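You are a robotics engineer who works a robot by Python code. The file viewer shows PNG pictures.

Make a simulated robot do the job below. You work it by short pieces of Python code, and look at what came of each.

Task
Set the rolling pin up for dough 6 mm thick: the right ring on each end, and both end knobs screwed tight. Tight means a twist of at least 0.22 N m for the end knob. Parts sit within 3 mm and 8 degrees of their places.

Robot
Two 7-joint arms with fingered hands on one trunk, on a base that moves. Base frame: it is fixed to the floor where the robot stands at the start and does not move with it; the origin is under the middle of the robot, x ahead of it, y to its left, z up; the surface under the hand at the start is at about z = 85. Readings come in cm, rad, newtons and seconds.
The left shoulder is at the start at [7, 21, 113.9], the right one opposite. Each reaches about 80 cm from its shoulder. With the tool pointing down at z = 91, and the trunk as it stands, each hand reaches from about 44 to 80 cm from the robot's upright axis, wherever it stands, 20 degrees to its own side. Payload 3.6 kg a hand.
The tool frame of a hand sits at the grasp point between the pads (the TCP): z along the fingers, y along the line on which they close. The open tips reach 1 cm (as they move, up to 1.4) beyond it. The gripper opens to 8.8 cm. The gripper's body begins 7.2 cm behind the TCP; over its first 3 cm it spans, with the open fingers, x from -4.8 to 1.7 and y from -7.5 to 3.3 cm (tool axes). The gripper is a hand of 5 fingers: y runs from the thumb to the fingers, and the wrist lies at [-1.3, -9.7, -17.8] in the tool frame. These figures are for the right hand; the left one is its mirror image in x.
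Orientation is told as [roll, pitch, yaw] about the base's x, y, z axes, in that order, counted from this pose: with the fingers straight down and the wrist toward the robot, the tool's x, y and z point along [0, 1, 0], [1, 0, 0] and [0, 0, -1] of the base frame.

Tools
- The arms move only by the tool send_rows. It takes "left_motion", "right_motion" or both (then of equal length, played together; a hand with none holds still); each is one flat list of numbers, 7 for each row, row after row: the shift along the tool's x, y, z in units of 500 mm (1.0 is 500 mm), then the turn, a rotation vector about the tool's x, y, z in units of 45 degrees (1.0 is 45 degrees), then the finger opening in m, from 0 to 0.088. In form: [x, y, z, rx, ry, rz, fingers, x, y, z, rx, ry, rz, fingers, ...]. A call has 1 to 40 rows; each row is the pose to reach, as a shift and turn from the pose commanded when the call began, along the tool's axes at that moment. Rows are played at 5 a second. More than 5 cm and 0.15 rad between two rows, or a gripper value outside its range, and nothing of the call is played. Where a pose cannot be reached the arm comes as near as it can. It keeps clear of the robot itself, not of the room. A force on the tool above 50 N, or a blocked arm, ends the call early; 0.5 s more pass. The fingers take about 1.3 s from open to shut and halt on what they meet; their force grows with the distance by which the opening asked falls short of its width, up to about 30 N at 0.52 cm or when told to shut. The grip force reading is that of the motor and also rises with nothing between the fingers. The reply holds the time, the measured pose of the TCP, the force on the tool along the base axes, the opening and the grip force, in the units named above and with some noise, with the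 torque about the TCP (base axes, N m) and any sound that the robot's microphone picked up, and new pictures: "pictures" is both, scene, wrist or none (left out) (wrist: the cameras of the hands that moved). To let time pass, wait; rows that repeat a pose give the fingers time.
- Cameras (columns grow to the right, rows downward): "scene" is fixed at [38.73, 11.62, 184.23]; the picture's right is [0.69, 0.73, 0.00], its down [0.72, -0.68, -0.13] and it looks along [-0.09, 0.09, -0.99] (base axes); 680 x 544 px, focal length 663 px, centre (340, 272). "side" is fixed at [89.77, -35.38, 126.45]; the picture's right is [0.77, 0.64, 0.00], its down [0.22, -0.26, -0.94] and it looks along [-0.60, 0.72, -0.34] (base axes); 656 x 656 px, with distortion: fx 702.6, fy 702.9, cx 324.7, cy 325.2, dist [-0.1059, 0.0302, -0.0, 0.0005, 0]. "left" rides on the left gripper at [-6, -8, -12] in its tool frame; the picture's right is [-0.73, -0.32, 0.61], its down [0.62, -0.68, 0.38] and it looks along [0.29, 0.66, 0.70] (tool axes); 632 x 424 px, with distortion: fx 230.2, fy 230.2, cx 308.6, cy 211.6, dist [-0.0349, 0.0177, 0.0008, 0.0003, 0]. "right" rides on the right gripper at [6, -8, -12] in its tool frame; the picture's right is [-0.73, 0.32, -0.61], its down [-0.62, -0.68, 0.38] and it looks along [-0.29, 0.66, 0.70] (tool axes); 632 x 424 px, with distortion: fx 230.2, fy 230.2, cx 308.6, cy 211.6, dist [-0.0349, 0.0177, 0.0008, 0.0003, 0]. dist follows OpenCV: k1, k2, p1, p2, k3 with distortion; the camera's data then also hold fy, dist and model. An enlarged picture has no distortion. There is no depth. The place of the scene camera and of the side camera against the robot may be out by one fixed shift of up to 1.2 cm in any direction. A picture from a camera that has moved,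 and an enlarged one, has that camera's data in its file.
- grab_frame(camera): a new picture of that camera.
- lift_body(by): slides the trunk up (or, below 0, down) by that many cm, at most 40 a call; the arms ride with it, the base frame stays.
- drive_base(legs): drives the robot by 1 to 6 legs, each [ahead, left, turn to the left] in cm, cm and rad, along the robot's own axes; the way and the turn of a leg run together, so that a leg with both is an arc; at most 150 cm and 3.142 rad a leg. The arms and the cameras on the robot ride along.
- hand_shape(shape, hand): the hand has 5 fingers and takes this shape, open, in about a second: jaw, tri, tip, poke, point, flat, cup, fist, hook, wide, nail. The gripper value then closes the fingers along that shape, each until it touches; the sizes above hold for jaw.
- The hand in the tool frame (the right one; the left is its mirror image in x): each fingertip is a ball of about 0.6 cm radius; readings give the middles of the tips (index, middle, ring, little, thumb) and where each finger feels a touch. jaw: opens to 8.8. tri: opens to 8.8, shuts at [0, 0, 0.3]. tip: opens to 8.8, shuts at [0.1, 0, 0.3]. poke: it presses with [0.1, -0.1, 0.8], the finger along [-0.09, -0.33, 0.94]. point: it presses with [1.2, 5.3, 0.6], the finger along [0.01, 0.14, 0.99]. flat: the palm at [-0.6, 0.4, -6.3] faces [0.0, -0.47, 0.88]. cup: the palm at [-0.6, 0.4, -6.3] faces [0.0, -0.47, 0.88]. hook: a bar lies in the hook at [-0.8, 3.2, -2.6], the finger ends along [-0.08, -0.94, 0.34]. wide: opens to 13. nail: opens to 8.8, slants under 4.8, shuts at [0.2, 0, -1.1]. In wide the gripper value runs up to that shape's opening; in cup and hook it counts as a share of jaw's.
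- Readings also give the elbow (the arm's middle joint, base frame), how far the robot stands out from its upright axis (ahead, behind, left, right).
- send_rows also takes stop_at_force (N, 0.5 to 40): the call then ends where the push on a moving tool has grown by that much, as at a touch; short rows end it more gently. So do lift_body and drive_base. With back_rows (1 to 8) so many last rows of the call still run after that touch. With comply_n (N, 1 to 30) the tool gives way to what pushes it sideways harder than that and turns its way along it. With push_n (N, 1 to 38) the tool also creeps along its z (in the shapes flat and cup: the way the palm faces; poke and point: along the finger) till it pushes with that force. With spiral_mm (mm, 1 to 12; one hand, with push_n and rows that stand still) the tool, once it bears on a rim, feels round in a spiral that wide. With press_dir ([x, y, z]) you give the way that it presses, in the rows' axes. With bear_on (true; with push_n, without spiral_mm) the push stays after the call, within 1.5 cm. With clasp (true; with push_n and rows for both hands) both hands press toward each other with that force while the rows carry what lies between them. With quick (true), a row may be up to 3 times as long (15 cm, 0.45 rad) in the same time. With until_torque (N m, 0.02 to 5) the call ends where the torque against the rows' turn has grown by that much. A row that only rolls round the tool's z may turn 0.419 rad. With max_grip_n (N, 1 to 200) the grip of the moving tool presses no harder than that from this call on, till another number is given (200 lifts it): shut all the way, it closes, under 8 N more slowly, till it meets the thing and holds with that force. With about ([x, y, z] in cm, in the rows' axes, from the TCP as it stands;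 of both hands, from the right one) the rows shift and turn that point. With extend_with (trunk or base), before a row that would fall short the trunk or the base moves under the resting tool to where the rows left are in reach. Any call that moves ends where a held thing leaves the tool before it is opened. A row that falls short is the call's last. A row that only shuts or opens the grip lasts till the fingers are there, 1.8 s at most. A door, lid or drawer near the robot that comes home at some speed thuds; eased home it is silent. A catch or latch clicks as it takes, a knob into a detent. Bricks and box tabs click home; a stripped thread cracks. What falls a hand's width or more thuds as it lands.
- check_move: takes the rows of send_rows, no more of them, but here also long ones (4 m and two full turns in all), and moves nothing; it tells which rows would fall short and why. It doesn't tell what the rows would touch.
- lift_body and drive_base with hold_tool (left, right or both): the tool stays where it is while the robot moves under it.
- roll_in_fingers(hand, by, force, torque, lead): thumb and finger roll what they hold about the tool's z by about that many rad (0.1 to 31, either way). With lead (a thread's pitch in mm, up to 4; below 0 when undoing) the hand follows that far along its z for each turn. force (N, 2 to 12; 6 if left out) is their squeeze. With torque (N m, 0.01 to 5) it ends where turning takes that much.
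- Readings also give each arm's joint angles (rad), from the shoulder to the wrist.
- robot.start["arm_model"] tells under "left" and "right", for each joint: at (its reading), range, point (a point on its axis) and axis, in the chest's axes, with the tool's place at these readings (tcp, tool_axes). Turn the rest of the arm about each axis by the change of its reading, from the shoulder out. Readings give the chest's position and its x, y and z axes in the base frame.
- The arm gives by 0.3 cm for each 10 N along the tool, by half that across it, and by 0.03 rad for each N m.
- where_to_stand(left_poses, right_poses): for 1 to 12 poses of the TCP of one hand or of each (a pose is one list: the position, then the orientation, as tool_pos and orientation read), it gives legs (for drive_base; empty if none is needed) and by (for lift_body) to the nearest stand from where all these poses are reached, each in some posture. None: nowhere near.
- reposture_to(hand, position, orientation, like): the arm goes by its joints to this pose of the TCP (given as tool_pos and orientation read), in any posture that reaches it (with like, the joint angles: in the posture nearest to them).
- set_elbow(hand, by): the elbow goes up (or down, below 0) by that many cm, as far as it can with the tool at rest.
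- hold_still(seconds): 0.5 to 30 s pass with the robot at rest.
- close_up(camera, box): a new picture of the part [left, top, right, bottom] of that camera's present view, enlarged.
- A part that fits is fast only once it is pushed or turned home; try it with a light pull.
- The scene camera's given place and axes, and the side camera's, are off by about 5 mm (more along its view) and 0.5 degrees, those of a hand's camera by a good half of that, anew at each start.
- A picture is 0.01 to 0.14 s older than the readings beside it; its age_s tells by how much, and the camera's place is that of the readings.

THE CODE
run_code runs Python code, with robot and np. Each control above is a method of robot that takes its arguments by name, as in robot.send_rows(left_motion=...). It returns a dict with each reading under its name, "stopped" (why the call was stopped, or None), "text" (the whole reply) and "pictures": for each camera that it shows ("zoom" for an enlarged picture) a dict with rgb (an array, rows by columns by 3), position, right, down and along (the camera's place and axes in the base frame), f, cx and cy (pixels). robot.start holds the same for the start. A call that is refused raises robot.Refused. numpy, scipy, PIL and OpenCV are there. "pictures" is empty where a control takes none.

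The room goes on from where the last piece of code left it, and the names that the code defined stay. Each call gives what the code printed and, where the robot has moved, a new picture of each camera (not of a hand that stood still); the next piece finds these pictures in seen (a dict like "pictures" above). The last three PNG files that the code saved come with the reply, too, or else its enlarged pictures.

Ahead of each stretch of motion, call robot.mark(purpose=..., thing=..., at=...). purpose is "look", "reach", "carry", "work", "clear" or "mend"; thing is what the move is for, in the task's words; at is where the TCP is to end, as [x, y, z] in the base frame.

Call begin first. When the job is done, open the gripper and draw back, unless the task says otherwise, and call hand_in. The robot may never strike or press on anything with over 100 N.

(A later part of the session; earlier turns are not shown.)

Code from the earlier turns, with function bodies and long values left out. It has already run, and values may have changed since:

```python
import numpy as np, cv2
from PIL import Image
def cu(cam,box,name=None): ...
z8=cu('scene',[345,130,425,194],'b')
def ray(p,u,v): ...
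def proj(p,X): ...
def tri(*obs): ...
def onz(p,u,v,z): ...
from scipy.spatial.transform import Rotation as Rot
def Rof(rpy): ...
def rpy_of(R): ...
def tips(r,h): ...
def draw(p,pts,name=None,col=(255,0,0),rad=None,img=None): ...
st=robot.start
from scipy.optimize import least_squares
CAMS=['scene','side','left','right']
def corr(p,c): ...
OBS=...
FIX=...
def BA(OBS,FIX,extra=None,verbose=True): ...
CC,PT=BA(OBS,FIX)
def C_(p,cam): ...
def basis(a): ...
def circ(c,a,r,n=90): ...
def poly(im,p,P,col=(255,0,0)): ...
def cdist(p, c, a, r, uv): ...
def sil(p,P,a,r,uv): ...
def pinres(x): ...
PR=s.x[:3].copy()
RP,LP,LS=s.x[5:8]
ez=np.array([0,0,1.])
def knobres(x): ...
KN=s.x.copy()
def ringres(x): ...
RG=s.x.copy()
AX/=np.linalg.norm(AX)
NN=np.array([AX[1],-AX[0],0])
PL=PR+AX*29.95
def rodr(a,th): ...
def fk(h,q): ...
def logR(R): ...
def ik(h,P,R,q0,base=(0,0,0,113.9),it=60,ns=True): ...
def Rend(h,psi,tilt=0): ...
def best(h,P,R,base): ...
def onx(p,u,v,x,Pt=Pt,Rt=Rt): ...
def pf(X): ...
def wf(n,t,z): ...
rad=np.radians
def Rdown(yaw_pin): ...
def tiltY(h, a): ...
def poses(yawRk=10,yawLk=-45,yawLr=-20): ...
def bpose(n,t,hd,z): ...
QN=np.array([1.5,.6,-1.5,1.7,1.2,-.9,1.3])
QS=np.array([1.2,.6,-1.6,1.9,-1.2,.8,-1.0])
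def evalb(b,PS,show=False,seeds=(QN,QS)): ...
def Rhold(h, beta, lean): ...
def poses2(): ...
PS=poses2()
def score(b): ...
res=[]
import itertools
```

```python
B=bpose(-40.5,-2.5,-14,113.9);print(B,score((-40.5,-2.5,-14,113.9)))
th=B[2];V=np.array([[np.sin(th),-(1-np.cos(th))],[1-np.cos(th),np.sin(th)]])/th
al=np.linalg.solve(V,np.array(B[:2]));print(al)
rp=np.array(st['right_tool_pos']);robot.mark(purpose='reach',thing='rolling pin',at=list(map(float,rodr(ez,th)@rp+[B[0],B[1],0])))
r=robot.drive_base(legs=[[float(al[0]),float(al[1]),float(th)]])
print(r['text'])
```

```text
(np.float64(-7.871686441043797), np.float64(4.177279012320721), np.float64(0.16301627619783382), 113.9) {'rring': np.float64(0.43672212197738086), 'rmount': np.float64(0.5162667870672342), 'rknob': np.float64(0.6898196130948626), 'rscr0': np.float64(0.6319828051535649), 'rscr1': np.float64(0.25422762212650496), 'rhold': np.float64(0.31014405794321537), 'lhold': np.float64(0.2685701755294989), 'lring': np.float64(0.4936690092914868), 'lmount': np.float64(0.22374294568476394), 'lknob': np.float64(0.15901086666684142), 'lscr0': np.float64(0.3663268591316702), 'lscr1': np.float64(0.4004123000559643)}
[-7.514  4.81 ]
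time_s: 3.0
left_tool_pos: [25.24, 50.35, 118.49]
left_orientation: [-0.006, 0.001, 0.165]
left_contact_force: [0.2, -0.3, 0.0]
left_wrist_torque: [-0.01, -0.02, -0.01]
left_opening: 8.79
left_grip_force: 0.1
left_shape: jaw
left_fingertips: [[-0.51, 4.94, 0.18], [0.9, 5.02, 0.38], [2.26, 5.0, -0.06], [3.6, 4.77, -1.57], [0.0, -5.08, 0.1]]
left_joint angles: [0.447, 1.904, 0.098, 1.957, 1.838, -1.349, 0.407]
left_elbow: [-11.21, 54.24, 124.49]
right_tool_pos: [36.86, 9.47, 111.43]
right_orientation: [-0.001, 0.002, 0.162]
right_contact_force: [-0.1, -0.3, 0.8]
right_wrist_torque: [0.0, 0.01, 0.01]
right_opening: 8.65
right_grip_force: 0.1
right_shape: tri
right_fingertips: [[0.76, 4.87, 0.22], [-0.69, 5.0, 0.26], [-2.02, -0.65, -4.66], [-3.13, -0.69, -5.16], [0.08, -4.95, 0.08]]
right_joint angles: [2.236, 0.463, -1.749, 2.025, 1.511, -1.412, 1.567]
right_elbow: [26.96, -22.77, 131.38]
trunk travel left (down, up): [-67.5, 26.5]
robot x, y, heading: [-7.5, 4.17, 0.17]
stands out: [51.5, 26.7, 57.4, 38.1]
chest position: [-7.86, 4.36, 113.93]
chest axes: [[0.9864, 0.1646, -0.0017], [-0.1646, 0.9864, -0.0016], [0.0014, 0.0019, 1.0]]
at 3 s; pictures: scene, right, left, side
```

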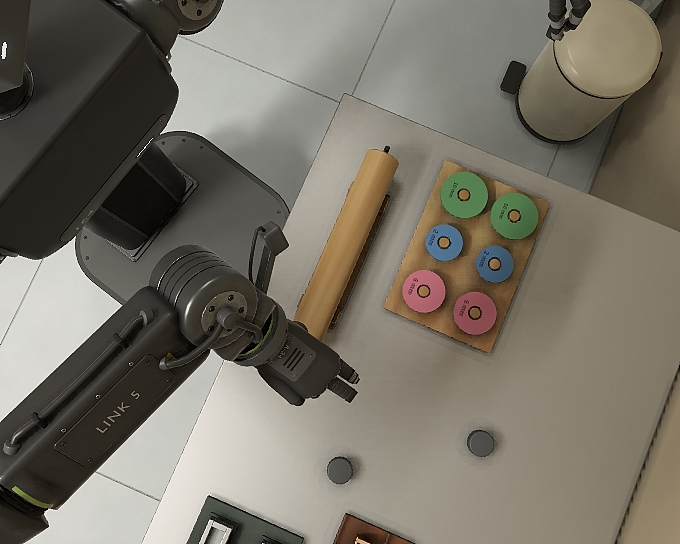

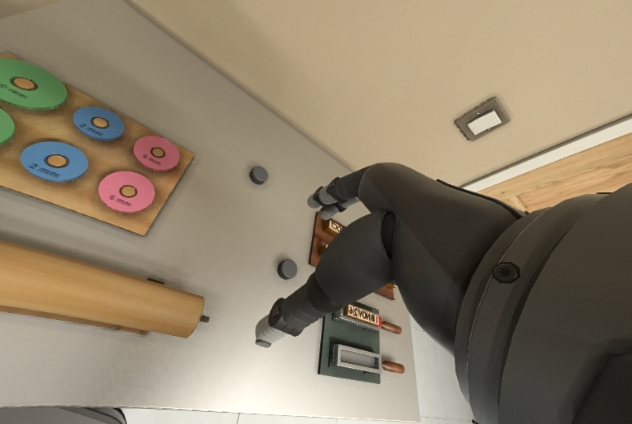

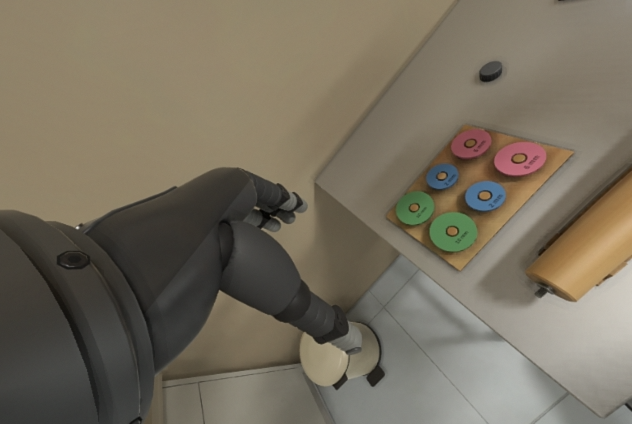

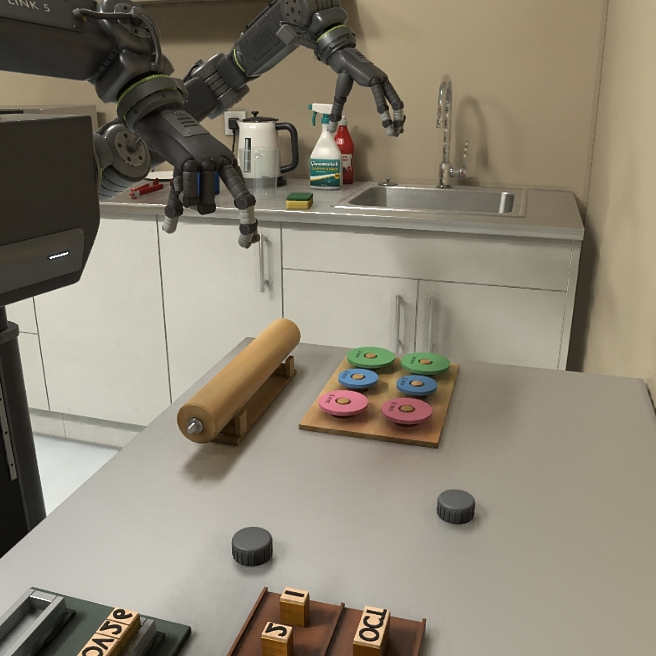

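```python
cur=r
def model(im,p):
    for e,sg in ((PR,-1),(PL,1)):
        poly(im,p,circ(e,AX,2.29));poly(im,p,circ(e+sg*AX*LS,AX,.3),(0,255,0));poly(im,p,circ(e+sg*AX*.45,AX,.8),(0,255,255))
    for c in (RG[:2],RG[2:4]): poly(im,p,circ([*c,RG[5]],ez,3.09),(255,255,0));poly(im,p,circ([*c,RG[5]],ez,1.05),(255,255,0))
    for c in (KN[:2],KN[2:4]): poly(im,p,circ([*c,KN[5]-.1],ez,1.75),(255,255,0))
    return im
def look(cam,box,name=None,fn=None):
    p=cu(cam,box);q=C_(p,cam);im=np.ascontiguousarray(p['rgb'].copy())
    if fn: fn(im,q)
    if name: Image.fromarray(im).save(name+'.png')
    return p
h1=look('right',[0,100,210,240],'a',model);h2=look('right',[150,250,310,350],'b',model);h3=look('left',[490,245,610,325],'c',model)
h4=look('left',[380,110,590,280])
```

```text
at 3 s; pictures: a.png, b.png, c.png
```

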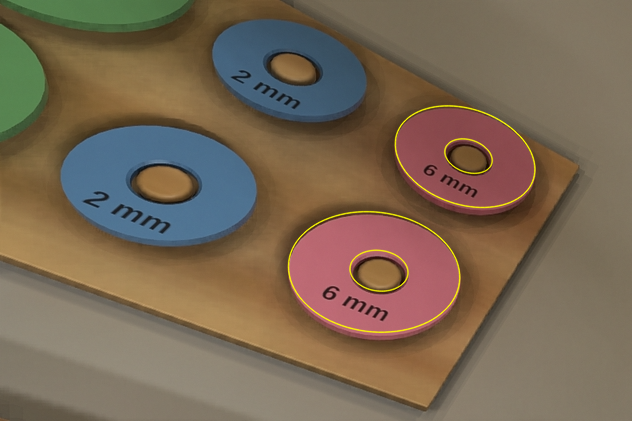

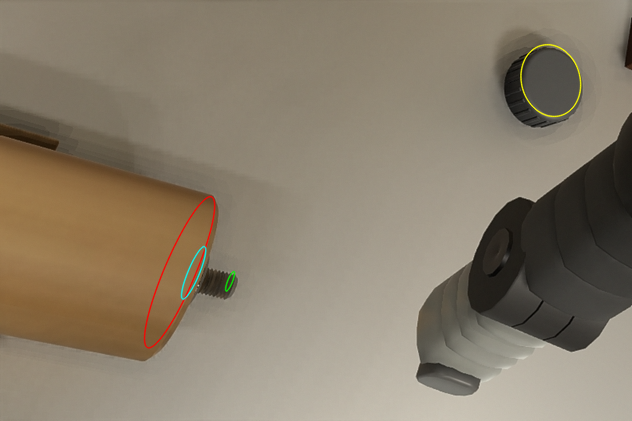

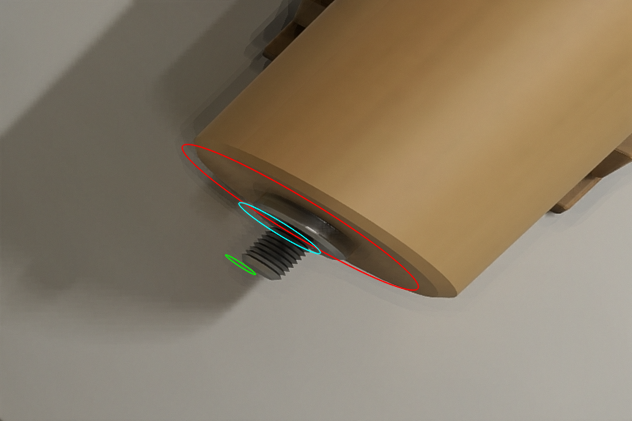

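```python
Image.fromarray(h4['rgb']).save('a.png')
h5=cu('side',[145,160,275,270]); draw(C_(h5,'side'),tips(cur,'right'),'b',rad=.6)
h6=cu('scene',[300,350,380,414]); draw(C_(h6,'scene'),tips(cur,'right'),'c',rad=.6)
for k in('left','right'): print({a:b for a,b in seen[k].items() if a!='rgb'})
print({a:b for a,b in h3.items() if a!='rgb'})
```

```text
{'position': array([ 18.25,  43.25, 130.52]), 'right': array([-0.199, -0.771, -0.605]), 'down': array([-0.775,  0.501, -0.385]), 'along': array([ 0.6  ,  0.392, -0.697]), 'f': 230.2, 'cx': 308.6, 'cy': 211.6, 'fy': 230.2, 'dist': array([-0.035,  0.018,  0.001,  0.   ,  0.   ]), 'model': 'radial', 'age_s': 0.025}
{'position': array([ 27.99,  14.05, 123.4 ]), 'right': array([ 0.438, -0.662,  0.608]), 'down': array([-0.572, -0.727, -0.38 ]), 'along': array([ 0.694, -0.181, -0.697]), 'f': 230.2, 'cx': 308.6, 'cy': 211.6, 'fy': 230.2, 'dist': array([-0.035,  0.018,  0.001,  0.   ,  0.   ]), 'model': 'radial', 'age_s': 0.039}
{'position': array([ 18.25,  43.25, 130.52]), 'right': array([-0.199, -0.771, -0.605]), 'down': array([-0.775,  0.501, -0.385]), 'along': array([ 0.6  ,  0.392, -0.697]), 'f': 1186.4, 'cx': -939.0, 'cy': -171.5, 'age_s': 0.025}
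at 3 s; pictures: a.png, b.png, c.png
```

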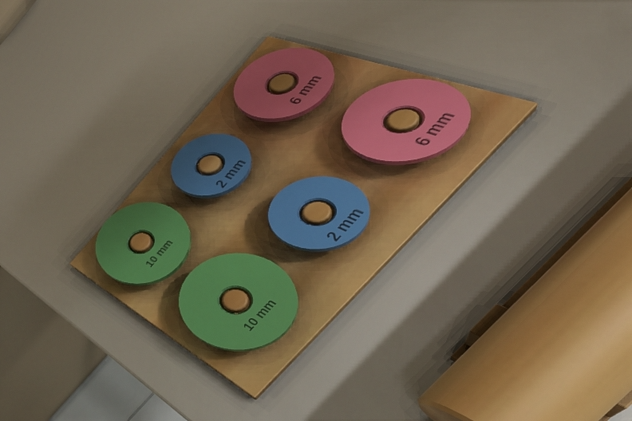

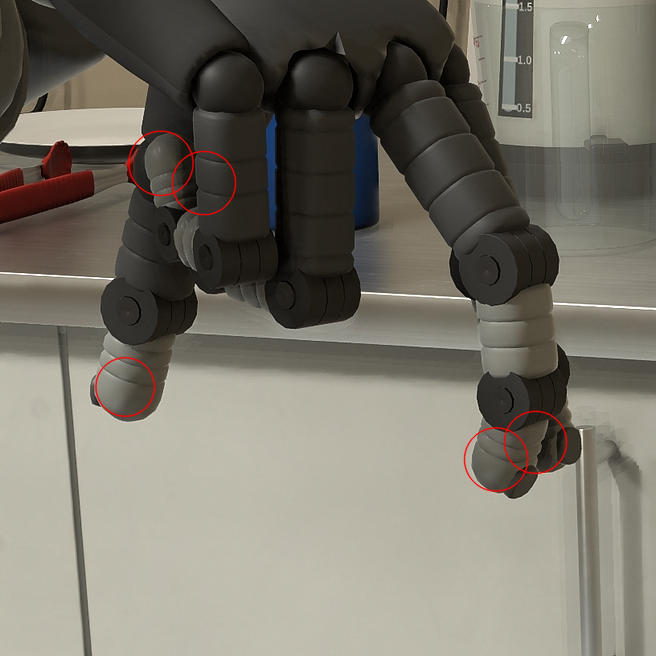

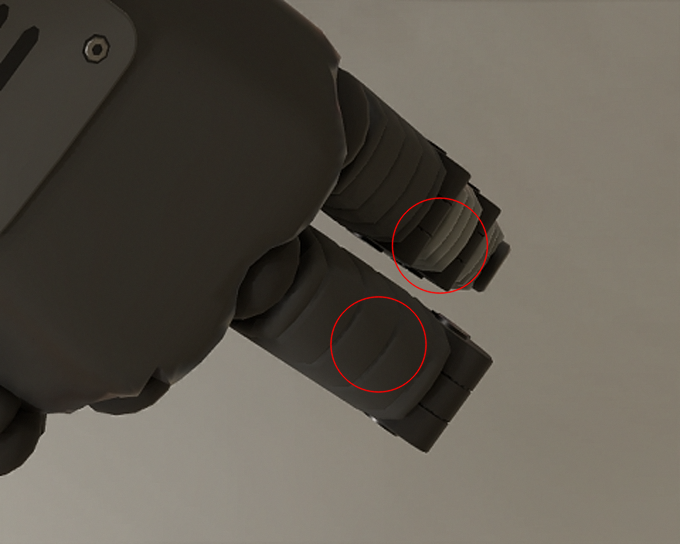

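```python
for n,o in dict(p1=[('left',h4,402,119),('right',h1,379.5,273)],p2=[('left',h4,282,82),('right',h1,468.5,157)],b1=[('left',h4,317,211.5),('right',h1,164,183)],b2=[('left',h4,210,163.5),('right',h1,293,68)],
   g1=[('left',h4,236,299.5)],g2=[('left',h4,141.5,242)],c1=[('left',h4,537,102),('right',h1,427,406)],c2=[('right',h1,579,169),('left',h4,272,35)],c3=[('left',h4,71,264)],c4=[('left',h4,255,398)],
   k1=[('right',h2,551,82)],studR=[('right',h2,233,287)]).items(): OBS[n]+=o
OBS['studL']=[('scene',z8,363,140),('left',h3,257,271)]
t2=tips(cur,'right')
FIX+=[('side',h5,t2[4],128,390,5),('side',h5,t2[1],500,462,5),('scene',h6,t2[0],452,245,10)]
def BA2(OBS,FIX,verbose=True):
    names=list(OBS)
    key=lambda c,p:(c,)+tuple(np.round(p['position'],1))
    views=sorted({key(c,p) for n in names for c,p,u,v in OBS[n] if c in('left','right')})
    X0=np.array([tri(*[o[1:4] for o in OBS[n]])[0] for n in names]);nv=len(views);o0=24+6*nv
    def res(x,show=False):
        C={c:x[6*i:6*i+6] for i,c in enumerate(CAMS)};W={k:x[24+6*i:30+6*i] for i,k in enumerate(views)};X=x[o0:].reshape(-1,3);r=[];cache={}
        def cam(c,p,w=True):
            if (id(p),w) not in cache: cache[id(p),w]=corr(p,C[c]+(W.get(key(c,p),0) if w else 0))
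            return cache[id(p),w]
        for n,P in zip(names,X):
            for c,p,u,v in OBS[n]:
                e=proj(cam(c,p),P)[0]-[u,v];s=np.hypot(1.0,p['f']*0.03/np.linalg.norm(P-p['position']));r+=list(e/s)
                if show and np.abs(e/s).max()>1.7: print(n,c,e)
        for c,p,P,u,v,s in FIX:
            e=proj(cam(c,p,False),P)[0]-[u,v];r+=list(e/s)
            if show and np.abs(e/s).max()>1.7: print('fix',c,e)
        for c in CAMS: r+=list(C[c][:3]/(0.8 if c in('scene','side') else 0.25))+list(C[c][3:]/(0.008 if c in('scene','side') else 0.005))
        for k in views: r+=list(W[k][:3]/.06)+list(W[k][3:]/.003)
        D=dict(zip(names,X))
        for grp in(('p1','p2','b1','b2','g1','g2'),('c1','c2','c3','c4'),('k1','k2'),('studR','studL')):
            zs=np.array([D[n][2] for n in grp]);r+=list((zs-zs.mean())/0.03)
        r.append((np.linalg.norm(D['p1']-D['p2'])-8)/.03);r.append((np.linalg.norm(D['studR']-D['studL'])-33.3)/.1)
        return np.array(r)
    s=least_squares(res,np.r_[np.zeros(o0),X0.ravel()]);res(s.x,True)
    sd=np.sqrt(np.diag(np.linalg.inv(s.jac.T@s.jac)))
    C={c:s.x[6*i:6*i+6] for i,c in enumerate(CAMS)};D=dict(zip(names,s.x[o0:].reshape(-1,3)))
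    print('cost',s.cost,len(s.fun))
    for c in CAMS: print(c,C[c][:3],np.degrees(C[c][3:]))
    for i,k in enumerate(views): print(k[0],np.array(k[1:]),s.x[24+6*i:27+6*i],np.degrees(s.x[27+6*i:30+6*i]))
    for i,n in enumerate(names): print(n,D[n],D[n]-PT.get(n,D[n]),sd[o0+3*i:o0+3+3*i])
    return C,D
CC2,PT2=BA2(OBS,FIX)
```

```text
c2 scene [-1.091  1.968]
c2 left [-2.284  0.729]
cost 31.715285834278994 234
scene [-0.248  0.324  0.797] [-0.028  0.298 -0.196]
side [-0.573  0.487  0.347] [ 0.222  0.067 -0.026]
left [-0.03  -0.383 -0.096] [-0.17  -0.123  0.17 ]
right [ 0.08  -0.132 -0.253] [ 0.036  0.134 -0.15 ]
left [ 18.2  43.2 130.5] [-0.009 -0.006  0.019] [-0.029 -0.164  0.034]
left [ 32.5  34.3 130.4] [-0.005  0.007 -0.026] [-0.098  0.078  0.016]
right [ 28.   14.  123.4] [-0.014 -0.012 -0.   ] [0.033 0.037 0.056]
right [ 37.2   3.8 123.3] [ 0.031  0.028 -0.036] [-0.069  0.055 -0.11 ]
studR [34.891  7.138 89.597] [-0.042 -0.088  0.046] [0.077 0.072 0.079]
p1 [40.519 27.069 87.675] [-0.054 -0.027  0.015] [0.082 0.075 0.09 ]
p2 [47.864 30.226 87.67 ] [-0.05   0.001  0.017] [0.085 0.077 0.09 ]
b1 [37.417 34.209 87.67 ] [-0.096 -0.041  0.012] [0.084 0.081 0.092]
b2 [44.766 37.376 87.671] [-0.084 -0.027  0.011] [0.089 0.085 0.092]
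g1 [34.312 41.356 87.678] [-0.101 -0.046  0.018] [0.091 0.091 0.094]
g2 [41.632 44.517 87.672] [-0.098 -0.021  0.012] [0.095 0.096 0.094]
c1 [38.197 21.297 85.841] [-0.025 -0.06   0.033] [0.084 0.077 0.093]
c2 [53.706 27.934 85.843] [-0.064 -0.119  0.02 ] [0.096 0.082 0.094]
c3 [43.935 50.447 85.853] [-0.098 -0.031  0.021] [0.103 0.111 0.099]
c4 [28.461 43.692 85.841] [-0.122 -0.031  0.02 ] [0.1   0.1   0.098]
k1 [50.734  0.735 86.864] [-0.03  -0.05  -0.019] [0.097 0.08  0.085]
k2 [61.84  17.993 86.855] [-0.029 -0.036 -0.025] [0.101 0.082 0.087]
tc [10.069 39.974 85.043] [-0.117 -0.086  0.093] [0.187 0.187 0.171]
tray [55.596 -2.671 85.744] [ 0.    -0.072 -0.038] [0.12  0.104 0.183]
studL [21.598 37.708 89.596] [0. 0. 0.] [0.087 0.085 0.087]
at 3 s; pictures: none, as the robot has not moved
```

```python
from scipy.interpolate import PchipInterpolator
CC=CC2;PT=PT2
AX=PT['studL']-PT['studR'];AX[2]=0;AX/=np.linalg.norm(AX);NN=np.array([AX[1],-AX[0],0]);PC=(PT['studL']+PT['studR'])/2;PC[2]=89.57
PR=PC-15*AX;PL=PC+15*AX;LS=1.65
RG[:6]=[40.53,27.11,47.88,30.28,3.1,87.65];KN[:4]=[50.745,.715,61.84,17.99]
print(PC,AX)
def pose(h,r=None):
    r=r or cur;return np.array(r[h+'_tool_pos']),Rof(r[h+'_orientation'])
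def path(keys,v=3.0,w=0.11,n=None):
    # keys: list of (P,R,opening cm); smooth path through them, eased at both ends
    R0_=keys[0][1];rv=[np.zeros(3)]
    for k in keys[1:]: rv.append(Rot.from_matrix(R0_.T@k[1]).as_rotvec())
    Y=np.array([np.r_[k[0],x,k[2]] for k,x in zip(keys,rv)])
    d=[max(np.linalg.norm(b[:3]-a[:3])/v,np.linalg.norm(b[3:6]-a[3:6])/w,.3) for a,b in zip(Y,Y[1:])]
    s=np.r_[0,np.cumsum(d)];f=PchipInterpolator(s,Y);ss=np.linspace(0,s[-1],400);F=f(ss)
    RR=Rot.from_rotvec(F[:,3:6]);dr=(RR[:-1].inv()*RR[1:]).magnitude()
    L=np.r_[0,np.cumsum(np.maximum(np.maximum(np.linalg.norm(np.diff(F[:,:3],axis=0),axis=1)/v,dr/w),1e-4))]
    n=n or int(np.ceil(L[-1]))+2
    wt=np.ones(n)
    for i,e in enumerate((.35,.7)):
        if n>4: wt[i]=e;wt[-1-i]=e
    u=np.cumsum(wt)/wt.sum()*L[-1];G=f(np.interp(u,L,ss))
    return [(g[:3],R0_@Rot.from_rotvec(g[3:6]).as_matrix(),g[6]) for g in G]
def rows(P0,R0_,pl):
    out=[]
    for P,R,g in pl: out+=list(R0_.T@(P-P0)/50)+list(Rot.from_matrix(R0_.T@R).as_rotvec()/(np.pi/4))+[float(np.clip(g/100,0,.088))]
    return [float(x) for x in out]
def balls(h,shape,g):
    y=g/2+.6;b=[(-4,1.6,-6.9,.8),(-3.9,-1,-9,.95),(-2.5,2.4,-6.8,.85),(-.8,3,-6.9,.85),(1.1,2.6,-6.7,.85),(.7,y,.4,.62),(.85,y*.72+.95,-1,.72),(.95,y*.35+2.2,-3.1,.78),(0,-y,.3,.65),(.1,-y*.85-.3,-1.4,.8),(.5,-3,-6,1.5),
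       (6.3,-8.6,-12.7,2.0),(-1.26,-9.7,-17.8,5.2),(-1.26,-6.4,-13.4,4.2)]
    if shape in('tri','jaw'): b+=[(-.75,y,.45,.62),(-.75,y*.7+1.8,-1,.72),(-.8,y*.4+3.45,-3.4,.78)]
    else: b+=[(-.8,3,-2.8,.8)]
    if shape=='jaw': b+=[(-2.3,y,.1,.62),(-2.4,y*.4+3.1,-3.4,.78),(-3.6,y,-1.5,.6),(-3.8,y*.4+1.8,-4,.75)]
    else: b+=[(-3.6,1.2,-3.6,.75),(-2.4,2.4,-2.8,.82)]
    b=np.array(b,float)
    if h=='left': b[:,0]*=-1
    return b
def dcyl(X,c,a,r,hl):
    d=X-c;z=d@a;q=np.linalg.norm(d-np.outer(z,a),axis=1)-r;z=np.abs(z)-hl
    return np.hypot(np.maximum(q,0),np.maximum(z,0))+np.minimum(np.maximum(q,z),0)
def dbox(X,lo,hi):
    Y=pf(X);d=np.maximum(np.array(lo)-Y,Y-np.array(hi));return np.linalg.norm(np.maximum(d,0),axis=1)+np.minimum(d.max(1),0)
OBJ={'table':lambda X:dbox(X,(-9.6,-72,0),(55,23.3,85.03)),'pin':lambda X:dcyl(X,PC,AX,2.5,15),'stud':lambda X:dcyl(X,PC,AX,.4,16.65),
 'cradle':lambda X:np.minimum.reduce([dbox(X,(-3.2,-11,85),(3.2,11,85.7)),dbox(X,(-3.2,-10.2,85),(3.2,-8.4,88.5)),dbox(X,(-3.2,8.4,85),(3.2,10.2,88.5))]),
 'board':lambda X:dbox(X,(8.6,-5,85),(25.7,19.6,85.85)),'green':lambda X:dbox(X,(-4,-65,85),(11,-39.3,88.7)),'brown':lambda X:dbox(X,(15,-58,85),(29,-34,88.7))}
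for n_,r_ in(('p1',3.1),('p2',3.1),('b1',2.7),('b2',2.7),('g1',3.5),('g2',3.5)): OBJ[n_]=(lambda c,r_:lambda X:dcyl(X,c,ez,r_,.25))(np.r_[PT[n_][:2],87.4],r_)
for n_ in('k1','k2'): OBJ[n_]=(lambda c:lambda X:dcyl(X,c,ez,1.85,.9))(np.r_[PT[n_][:2],86])
def clear(h,shape,pl,skip=(),held=None):
    res={}
    for i,(P,R,g) in enumerate(pl):
        b=balls(h,shape,g)
        if held is not None: b=np.r_[b,held]
        X=P+b[:,:3]@R.T
        for k,f in OBJ.items():
            if k in skip: continue
            d=f(X)-b[:,3];j=int(d.argmin())
            if d[j]<res.get(k,(3,))[0]: res[k]=(round(float(d[j]),2),i,j)
    return res
def chk(**kw):
    r=robot.check_move(**kw);return r['text']
def brief(r,hs=('left','right')):
    print('t',r['time_s'],'stopped',r['stopped'])
    for h in hs:
        print(h,'pf',pf(np.array(r[h+'_tool_pos'])),'rpy',r[h+'_orientation'],'F(n,t,z)',np.array(r[h+'_contact_force'])@np.stack([NN,AX,ez],1),'T',np.array(r[h+'_wrist_torque'])@np.stack([NN,AX,ez],1),'open',r[h+'_opening'],'grip',r[h+'_grip_force'],'\n  q',r[h+'_joint angles'],'elbow',pf(np.array(r[h+'_elbow'])),'\n  tips',r[h+'_fingertips'])
    known=('time_s','left_','right_','trunk','robot x','stands','chest')
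    print([l for l in r['text'].split('\n') if not l.startswith(known) or 'touch' in l or 'feel' in l],r['chest position'])
TILT=rad(15)
Rp1=Rdown(rad(45))@tiltY('right',TILT);G1c=np.array([RG[0],RG[1],87.4])
Pg=G1c-Rp1@np.array([.05,-.03,.35])
P0,R0r=pose('right')
pl=path([(P0,R0r,8.65),(Pg+[-.5,-2,9],Rp1,7.6),(Pg+[0,0,3],Rp1,7.2)])
print(len(pl),clear('right','tri',pl),clear('right','tri',[(Pg,Rp1,7.2)]))
print(chk(right_motion=rows(P0,R0r,pl+[(Pg,Rp1,7.2)])))
```

```text
[28.245 22.423 89.57 ] [-0.399  0.917  0.   ]
16 {'p1': (2.19, 15, 5), 'p2': (2.85, 15, 14), 'b1': (2.83, 15, 5)} {'table': (1.53, 0, 5), 'board': (0.71, 0, 5), 'p1': (0.38, 0, 8), 'p2': (1.35, 0, 14), 'b1': (1.37, 0, 6)}
every row is in reach
right fingertips at the last pose, as now bent (base frame): [[41.7, 31.9, 87.4], [43.0, 31.5, 87.7], [41.1, 26.2, 92.8], [41.8, 25.8, 93.6], [38.7, 22.4, 87.7]]
at 3 s; pictures: scene, side
```

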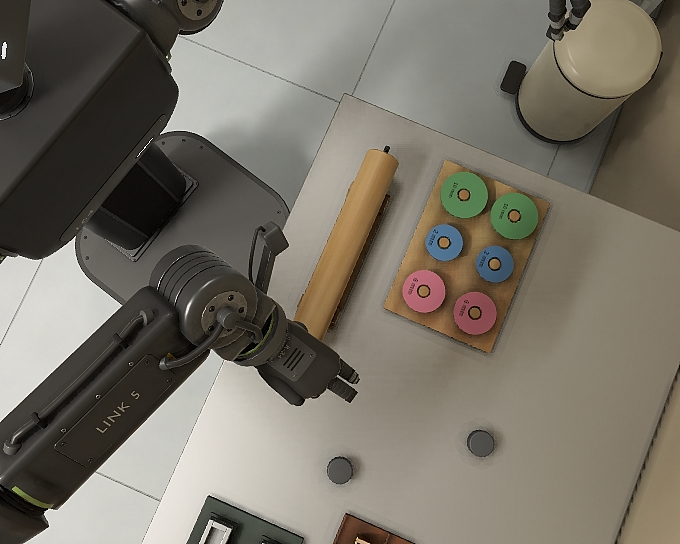

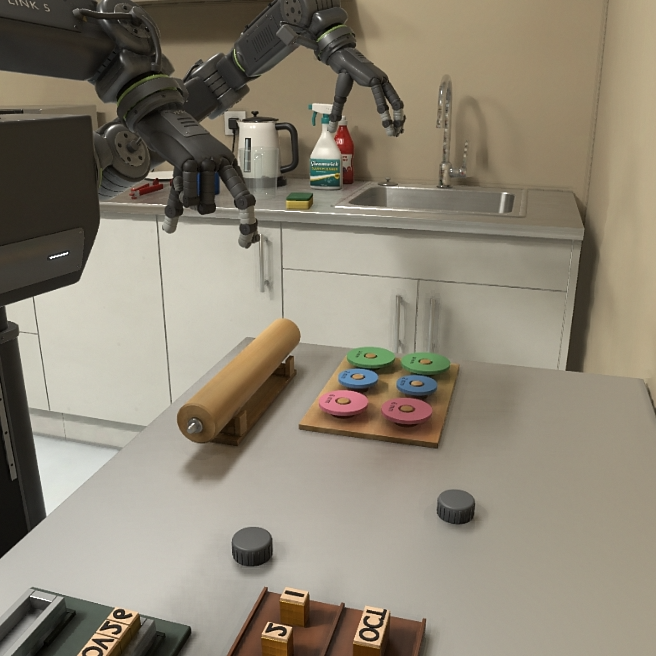

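```python
Rm1=Rend('right',rad(62))@tiltY('right',TILT)
seq=[(Pg+[0,0,5],Rp1,7.2),(Pg,Rp1,7.2),(Pg+[0,0,5],Rp1,6),(wf(0,-20,92),Rm1,6),(wf(0,-15.6,89.6),Rm1,6),(wf(0,-20,92),Rm1,6),
 (wf(12,-28.9,92),Rdown(rad(50)),6),(wf(12,-28.9,86.4),Rdown(rad(50)),6),(wf(12,-28.9,92),Rdown(rad(50)),6),(wf(0,-20,89.6),Rend('right',rad(5)),4),(wf(0,-17,89.6),Rend('right',rad(5)),4),(wf(0,-17,89.6),Rend('right',rad(-35)),4)]
print(chk(right_motion=rows(P0,R0r,seq)))
PL0,RL0=pose('left')
for beta,t in((-22,-1),(-22,2),(-10,0),(0,0)):
    Rh=Rhold('left',rad(beta),0)
    print(beta,t,chk(left_motion=rows(PL0,RL0,[(wf(0,t,89.7)-8*Rh[:,2],Rh,7),(wf(0,t,89.7),Rh,7)])))
print(clear('right','tri',[(wf(0,-15.25,89.57)-Rm1@np.array([.05,0,.35]),Rm1,7.2)]))
```

```text
every row is in reach
right fingertips at the last pose, as now bent (base frame): [[32.9, 6.1, 85.2], [31.8, 5.7, 85.9], [35.6, 2.0, 91.3], [35.2, 1.1, 91.9], [37.6, 8.0, 93.7]]
-22 -1 every row is in reach
left fingertips at the last pose, as now bent (base frame): [[32.9, 22.8, 87.6], [32.4, 24.1, 87.5], [31.9, 25.5, 87.8], [31.8, 26.8, 89.4], [24.3, 19.6, 91.4]]
-22 2 every row is in reach
left fingertips at the last pose, as now bent (base frame): [[31.7, 25.6, 87.7], [31.2, 26.9, 87.5], [30.7, 28.2, 87.8], [30.6, 29.6, 89.4], [23.1, 22.4, 91.4]]
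-10 0 every row is in reach
left fingertips at the last pose, as now bent (base frame): [[32.8, 23.9, 88.6], [32.3, 25.2, 88.5], [31.8, 26.5, 88.8], [31.3, 27.7, 90.4], [23.6, 20.4, 90.4]]
0 0 left hand would fall short: row 1, 2 (row 1: joint 4 at its end (1 is at the shoulder); short by 11.3 cm and 0.087 rad; another posture of the arm reaches the last pose; with extend_with the robot looks for a place from which the rows are in reach)
left fingertips at the last pose, as now bent (base frame): [[32.9, 23.9, 89.5], [32.4, 25.2, 89.4], [31.8, 26.5, 89.7], [31.1, 27.6, 91.3], [23.6, 20.4, 89.6]]
{'table': (1.02, 0, 17), 'pin': (1.08, 0, 8), 'stud': (2.53, 0, 18)}
at 3 s; pictures: scene, side
```

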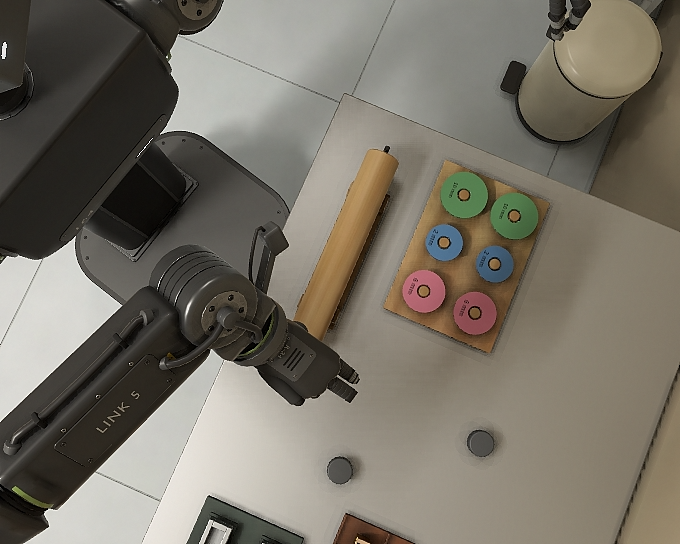

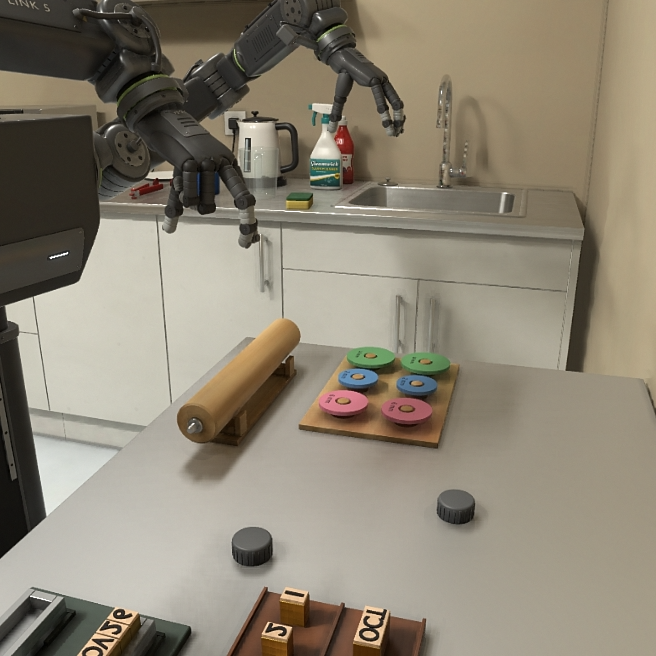

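```python
CMD={}
def mark(purpose,thing,at): robot.mark(purpose=purpose,thing=thing,at=[round(float(x),1) for x in at])
def start(h):
    return CMD[h][:2] if h in CMD else pose(h)
def go(left=None,right=None,**kw):
    global cur
    a={}
    for h,pl in(('left',left),('right',right)):
        if pl is not None: a[h+'_motion']=rows(*start(h),pl)
    cur=robot.send_rows(**a,**kw)
    for h,pl in(('left',left),('right',right)):
        if pl is not None:
            CMD[h]=pl[-1];P,R=pose(h);e=np.linalg.norm(P-pl[-1][0]);er=np.linalg.norm(logR(R.T@pl[-1][1]))
            print(h,'err',pf(P)-pf(pl[-1][0]),logR(R@pl[-1][1].T)@np.stack([NN,AX,ez],1))
            if cur['stopped'] or e>.3 or er>.03 or any(k in kw for k in('push_n','comply_n')): del CMD[h]
    brief(cur,[h for h,pl in(('left',left),('right',right)) if pl is not None])
    return cur
mark('reach','6 mm ring',Pg)
go(right=pl)
def tipdraw(h):
    def f(im,q):
        model(im,q);draw(q,tips(cur,h),rad=.6,img=im,col=(0,0,255))
    return f
i1=look('right',[200,170,380,370],'a',tipdraw('right'));i2=look('side',[290,340,400,450],'b',tipdraw('right'))
```

```text
right err [-0.12   0.179  0.149] [-0.    -0.004 -0.003]
t 7.4 stopped None
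right pf [13.007 -0.37  90.9  ] rpy [-0.265, -0.003, 1.193] F(n,t,z) [0.371 0.602 0.9  ] T [ 0.018 -0.008  0.02 ] open 7.26 grip 0.0 
  q [1.805, -0.005, -2.018, 1.552, 1.121, -0.728, 0.775] elbow [ -8.814 -28.709 120.14 ] 
  tips [[0.73, 4.22, 0.26], [-0.64, 4.19, 0.27], [-2.02, -0.65, -4.66], [-3.0, -0.75, -5.18], [0.07, -4.34, 0.28]]
["right joints allow a turn about the tool's z of: [1.222, -1.396]"] [-7.78, 4.47, 114.09]
at 7 s; pictures: scene, right, side, a.png, b.png
```

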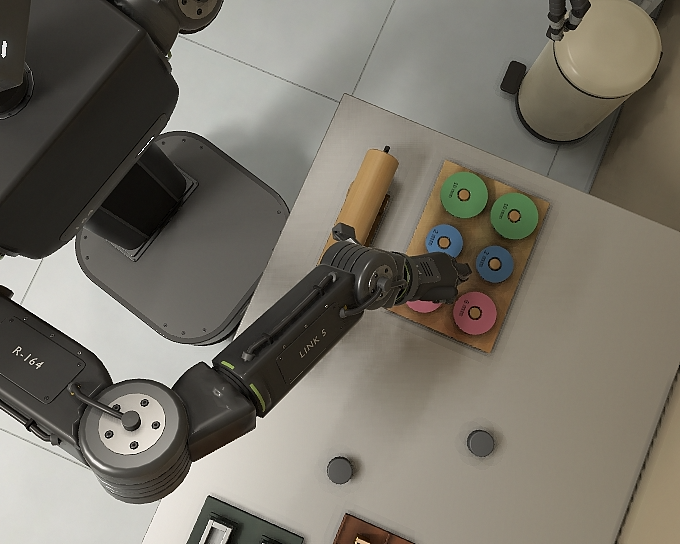

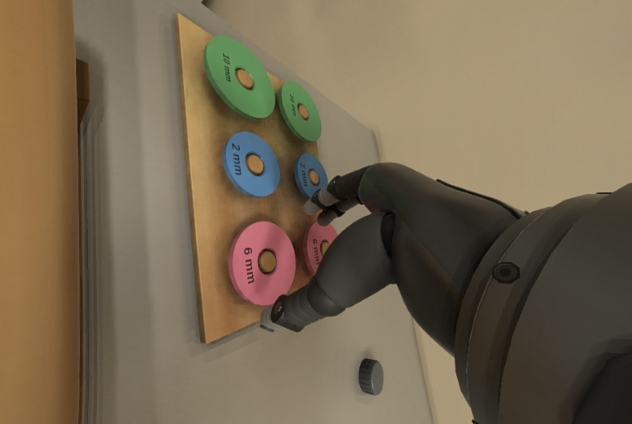

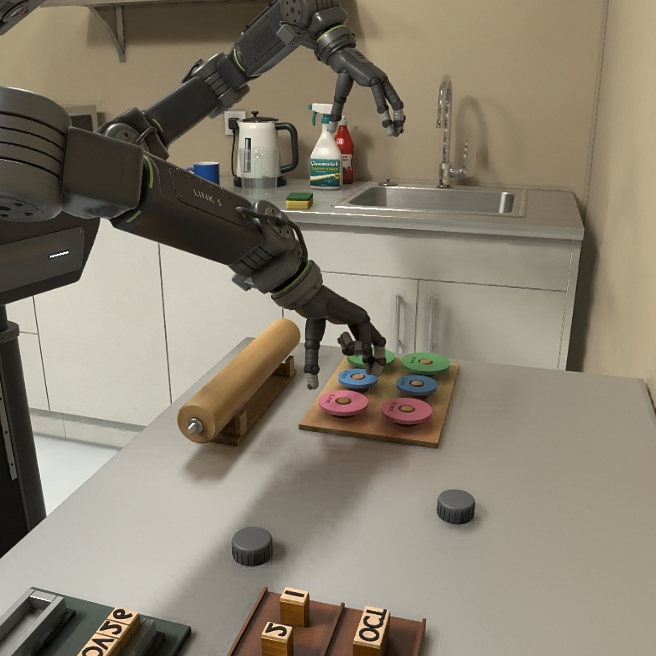

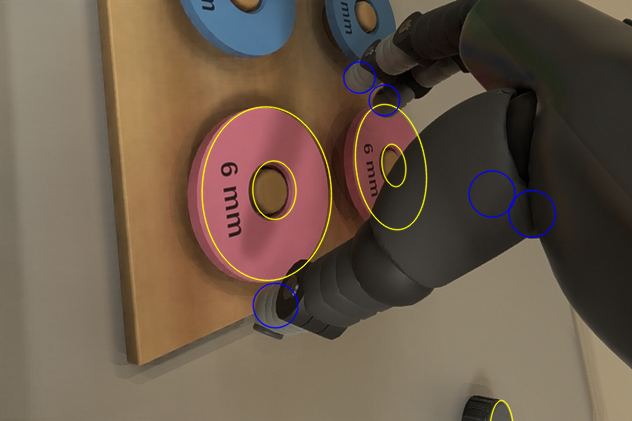

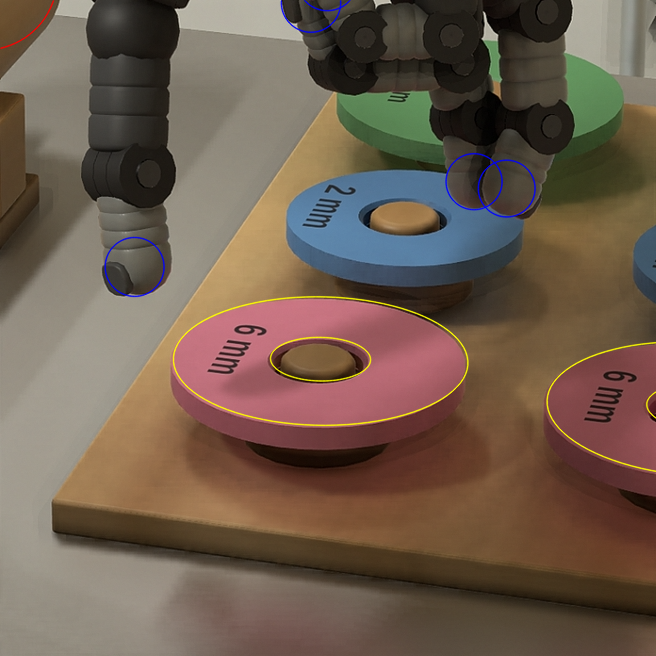

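```python
def sync(h):
    # take the measured pose as the origin of the next rows
    CMD.pop(h,None)
sync('right');P0,R0r=pose('right')
Pg=np.array([RG[0],RG[1],87.37])-Rp1@np.array([.05,-.09,.27])
pl=path([(P0,R0r,7.2),(Pg+[0,0,1.2],Rp1,7.2),(Pg,Rp1,7.2)],v=1.0)
pl+=[(Pg,Rp1,7.2),(Pg,Rp1,0)]
mark('reach','6 mm ring',Pg)
go(right=pl,max_grip_n=14)
i1=look('right',[200,170,380,370],'a',tipdraw('right'));i2=look('side',[290,340,400,450],'b',tipdraw('right'))
```

```text
right err [ 0.091 -0.26  -0.004] [-0.006  0.004  0.004]
t 10.7 stopped None
right pf [13.275 -0.781 87.64 ] rpy [-0.263, 0.007, 1.2] F(n,t,z) [-0.486 -0.116  0.2  ] T [-0.005  0.013  0.   ] open 5.49 grip 14.1 
  q [1.707, -0.003, -2.012, 1.51, 1.049, -0.728, 0.754] elbow [ -8.522 -28.967 117.08 ] 
  tips [[0.8, 3.17, 0.31], [-0.76, 3.17, 0.38], [-2.13, -0.55, -5.1], [-3.04, -0.52, -5.57], [0.13, -3.56, 0.29]]
['right_touch: [[0.72, 2.93, 0.13], [-0.54, 2.93, 0.19], -, -, [0.04, -3.14, 0.32]]', "right joints allow a turn about the tool's z of: [1.222, -1.396]"] [-7.76, 4.4, 113.88]
at 11 s; pictures: scene, right, side, a.png, b.png
```

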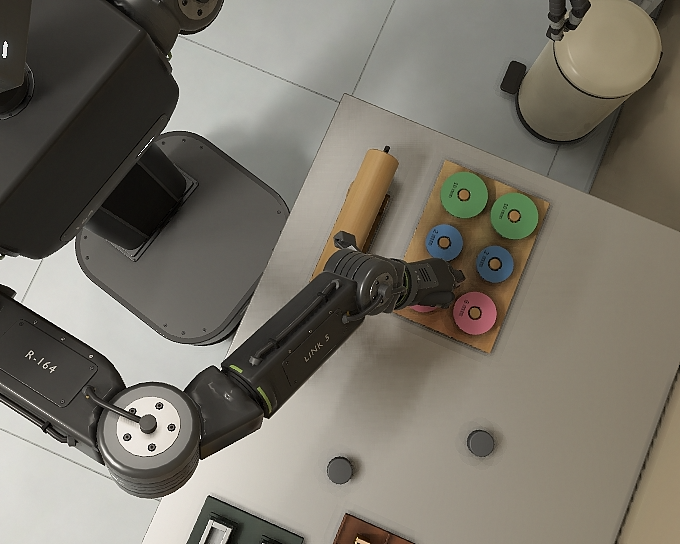

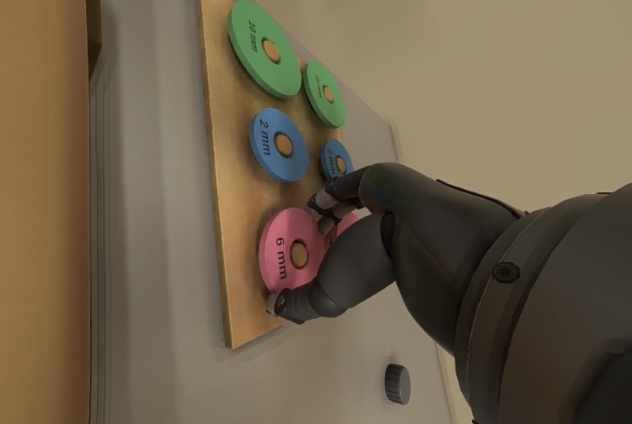

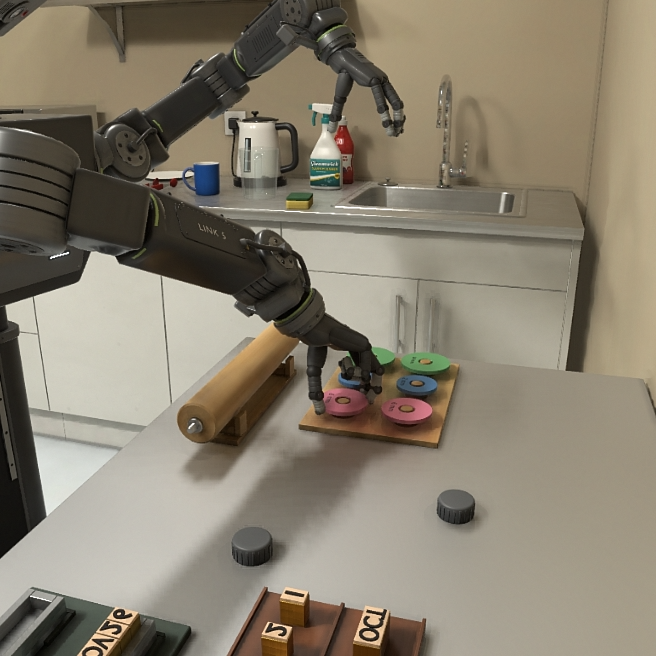

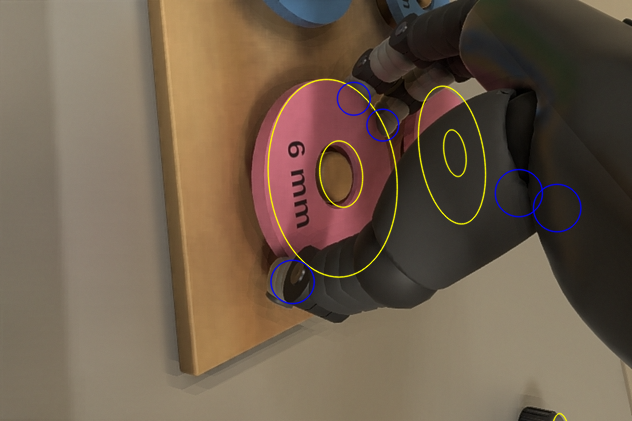

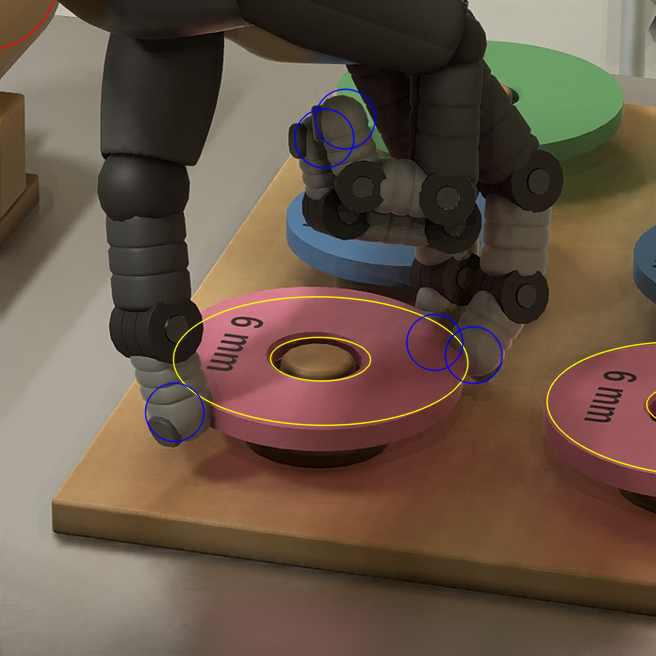

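```python
from scipy.spatial import ConvexHull
from scipy.ndimage import map_coordinates,gaussian_filter
def pinkness(rgb):
    f=rgb.astype(float);R_,G_,B_=f[...,0],f[...,1],f[...,2]
    return gaussian_filter(((R_-G_)+1.6*(B_-G_))/(R_+G_+B_+40),0.7)
def hullpts(q,c,a,r,th,n=120):
    P=np.r_[proj(q,circ(c+a*th/2,a,r,n)[:-1]),proj(q,circ(c-a*th/2,a,r,n)[:-1])];return P[ConvexHull(P).vertices]
def polydist(H,W):
    A=H;B=np.roll(H,-1,0);d=B-A;nrm=np.stack([d[:,1],-d[:,0]],1)/np.linalg.norm(d,axis=1)[:,None]
    if ((A-A.mean(0))*nrm).sum()<0: nrm=-nrm
    return ((W[:,None,:]-A[None])*nrm[None]).sum(2).max(1)
def edgepts(M,H,rng,minstep,sign=-1):
    # search along the outline's normals for the strongest step
    Hc=np.r_[H,H[:1]];L=np.r_[0,np.cumsum(np.linalg.norm(np.diff(Hc,axis=0),axis=1))];s=np.linspace(0,L[-1],140,endpoint=False)
    P=np.stack([np.interp(s,L,Hc[:,0]),np.interp(s,L,Hc[:,1])],1);T=np.roll(P,-1,0)-np.roll(P,1,0);N=np.stack([T[:,1],-T[:,0]],1);N/=np.linalg.norm(N,axis=1)[:,None]
    if ((P-P.mean(0))*N).sum()<0:N=-N
    k=np.arange(-rng,rng+.1,.25);out=[]
    for p,n in zip(P,N):
        W=p+k[:,None]*n
        if W.min()<2 or W[:,0].max()>M.shape[1]-3 or W[:,1].max()>M.shape[0]-3: continue
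        v=map_coordinates(M,[W[:,1]-.5,W[:,0]-.5],order=1);g=(v[12:]-v[:-12]);g=np.abs(g) if sign==0 else sign*g;j=g.argmax()
        if g[j]>minstep and 0<j<len(g)-1: out.append(W[j+6])
    return np.array(out).reshape(-1,2)
def fitring(pics,c,a,rngs=(14,7,4),r=3.1,th=.5,names=None,wa=1e-3,wc=None):
    c=np.array(c,float);a=np.array(a,float);Ms=[pinkness(q['rgb']) for q in pics];a_0=a.copy();c_0=c.copy()
    for rng in rngs:
        E=[edgepts(M,hullpts(q,c,a,r,th),rng,.05) for q,M in zip(pics,Ms)];u,v=basis(a)
        def un(x): aa=a+x[3]*u+x[4]*v;return c+x[:3],aa/np.linalg.norm(aa)
        def res(x):
            cc,aa=un(x)
            return np.concatenate([polydist(hullpts(q,cc,aa,r,th),e) for q,e in zip(pics,E) if len(e)]+[(aa-a_0)*wa]+([wc@(cc-c_0)] if wc is not None else []))
        s=least_squares(res,np.zeros(5),loss='cauchy',f_scale=.7,x_scale=[.1,.1,.1,.03,.03]);c,a=un(s.x)
    for i,(q,e) in enumerate(zip(pics,E)):
        d=polydist(hullpts(q,c,a,r,th),e);print(' pts',len(e),'inl',int((abs(d)<1.2).sum()),'med',round(float(np.median(abs(d))),2))
        if names and names[i]:
            im=np.ascontiguousarray(q['rgb'].copy())
            for sg in(1,-1): poly(im,q,circ(c+sg*a*th/2,a,r),(255,255,0));poly(im,q,circ(c+sg*a*th/2,a,1.05),(255,255,0))
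            for w in e: cv2.circle(im,(int(w[0]),int(w[1])),1,(0,0,255),-1)
            Image.fromarray(im).save(names[i]+'.png')
    return c,a
j1=C_(cu('right',[235,195,345,305]),'right');j2=C_(i2,'side')
P0,R0r=pose('right')
for pics,nm in(([j1],['a']),([j2],['b']),([j1,j2],['c',None])):
    c,a=fitring(pics,[RG[0],RG[1],87.45],ez,names=nm)
    print('world',c,a,'tool',(c-P0)@R0r,a@R0r)
```

```text
pts 86 inl 80 med 0.46
world [40.334 26.994 87.402] [ 0.04  -0.038  0.998] tool [ 0.416 -0.148  0.135] [-0.309 -0.028 -0.951]
 pts 101 inl 96 med 0.33
world [40.137 27.495 87.197] [ 0.044 -0.047  0.998] tool [0.822 0.25  0.236] [-0.316 -0.035 -0.948]
 pts 85 inl 77 med 0.42
 pts 61 inl 41 med 0.99
world [40.323 26.988 87.418] [ 0.041 -0.036  0.999] tool [ 0.42  -0.157  0.118] [-0.309 -0.026 -0.951]
at 11 s; pictures: a.png, b.png, c.png
```

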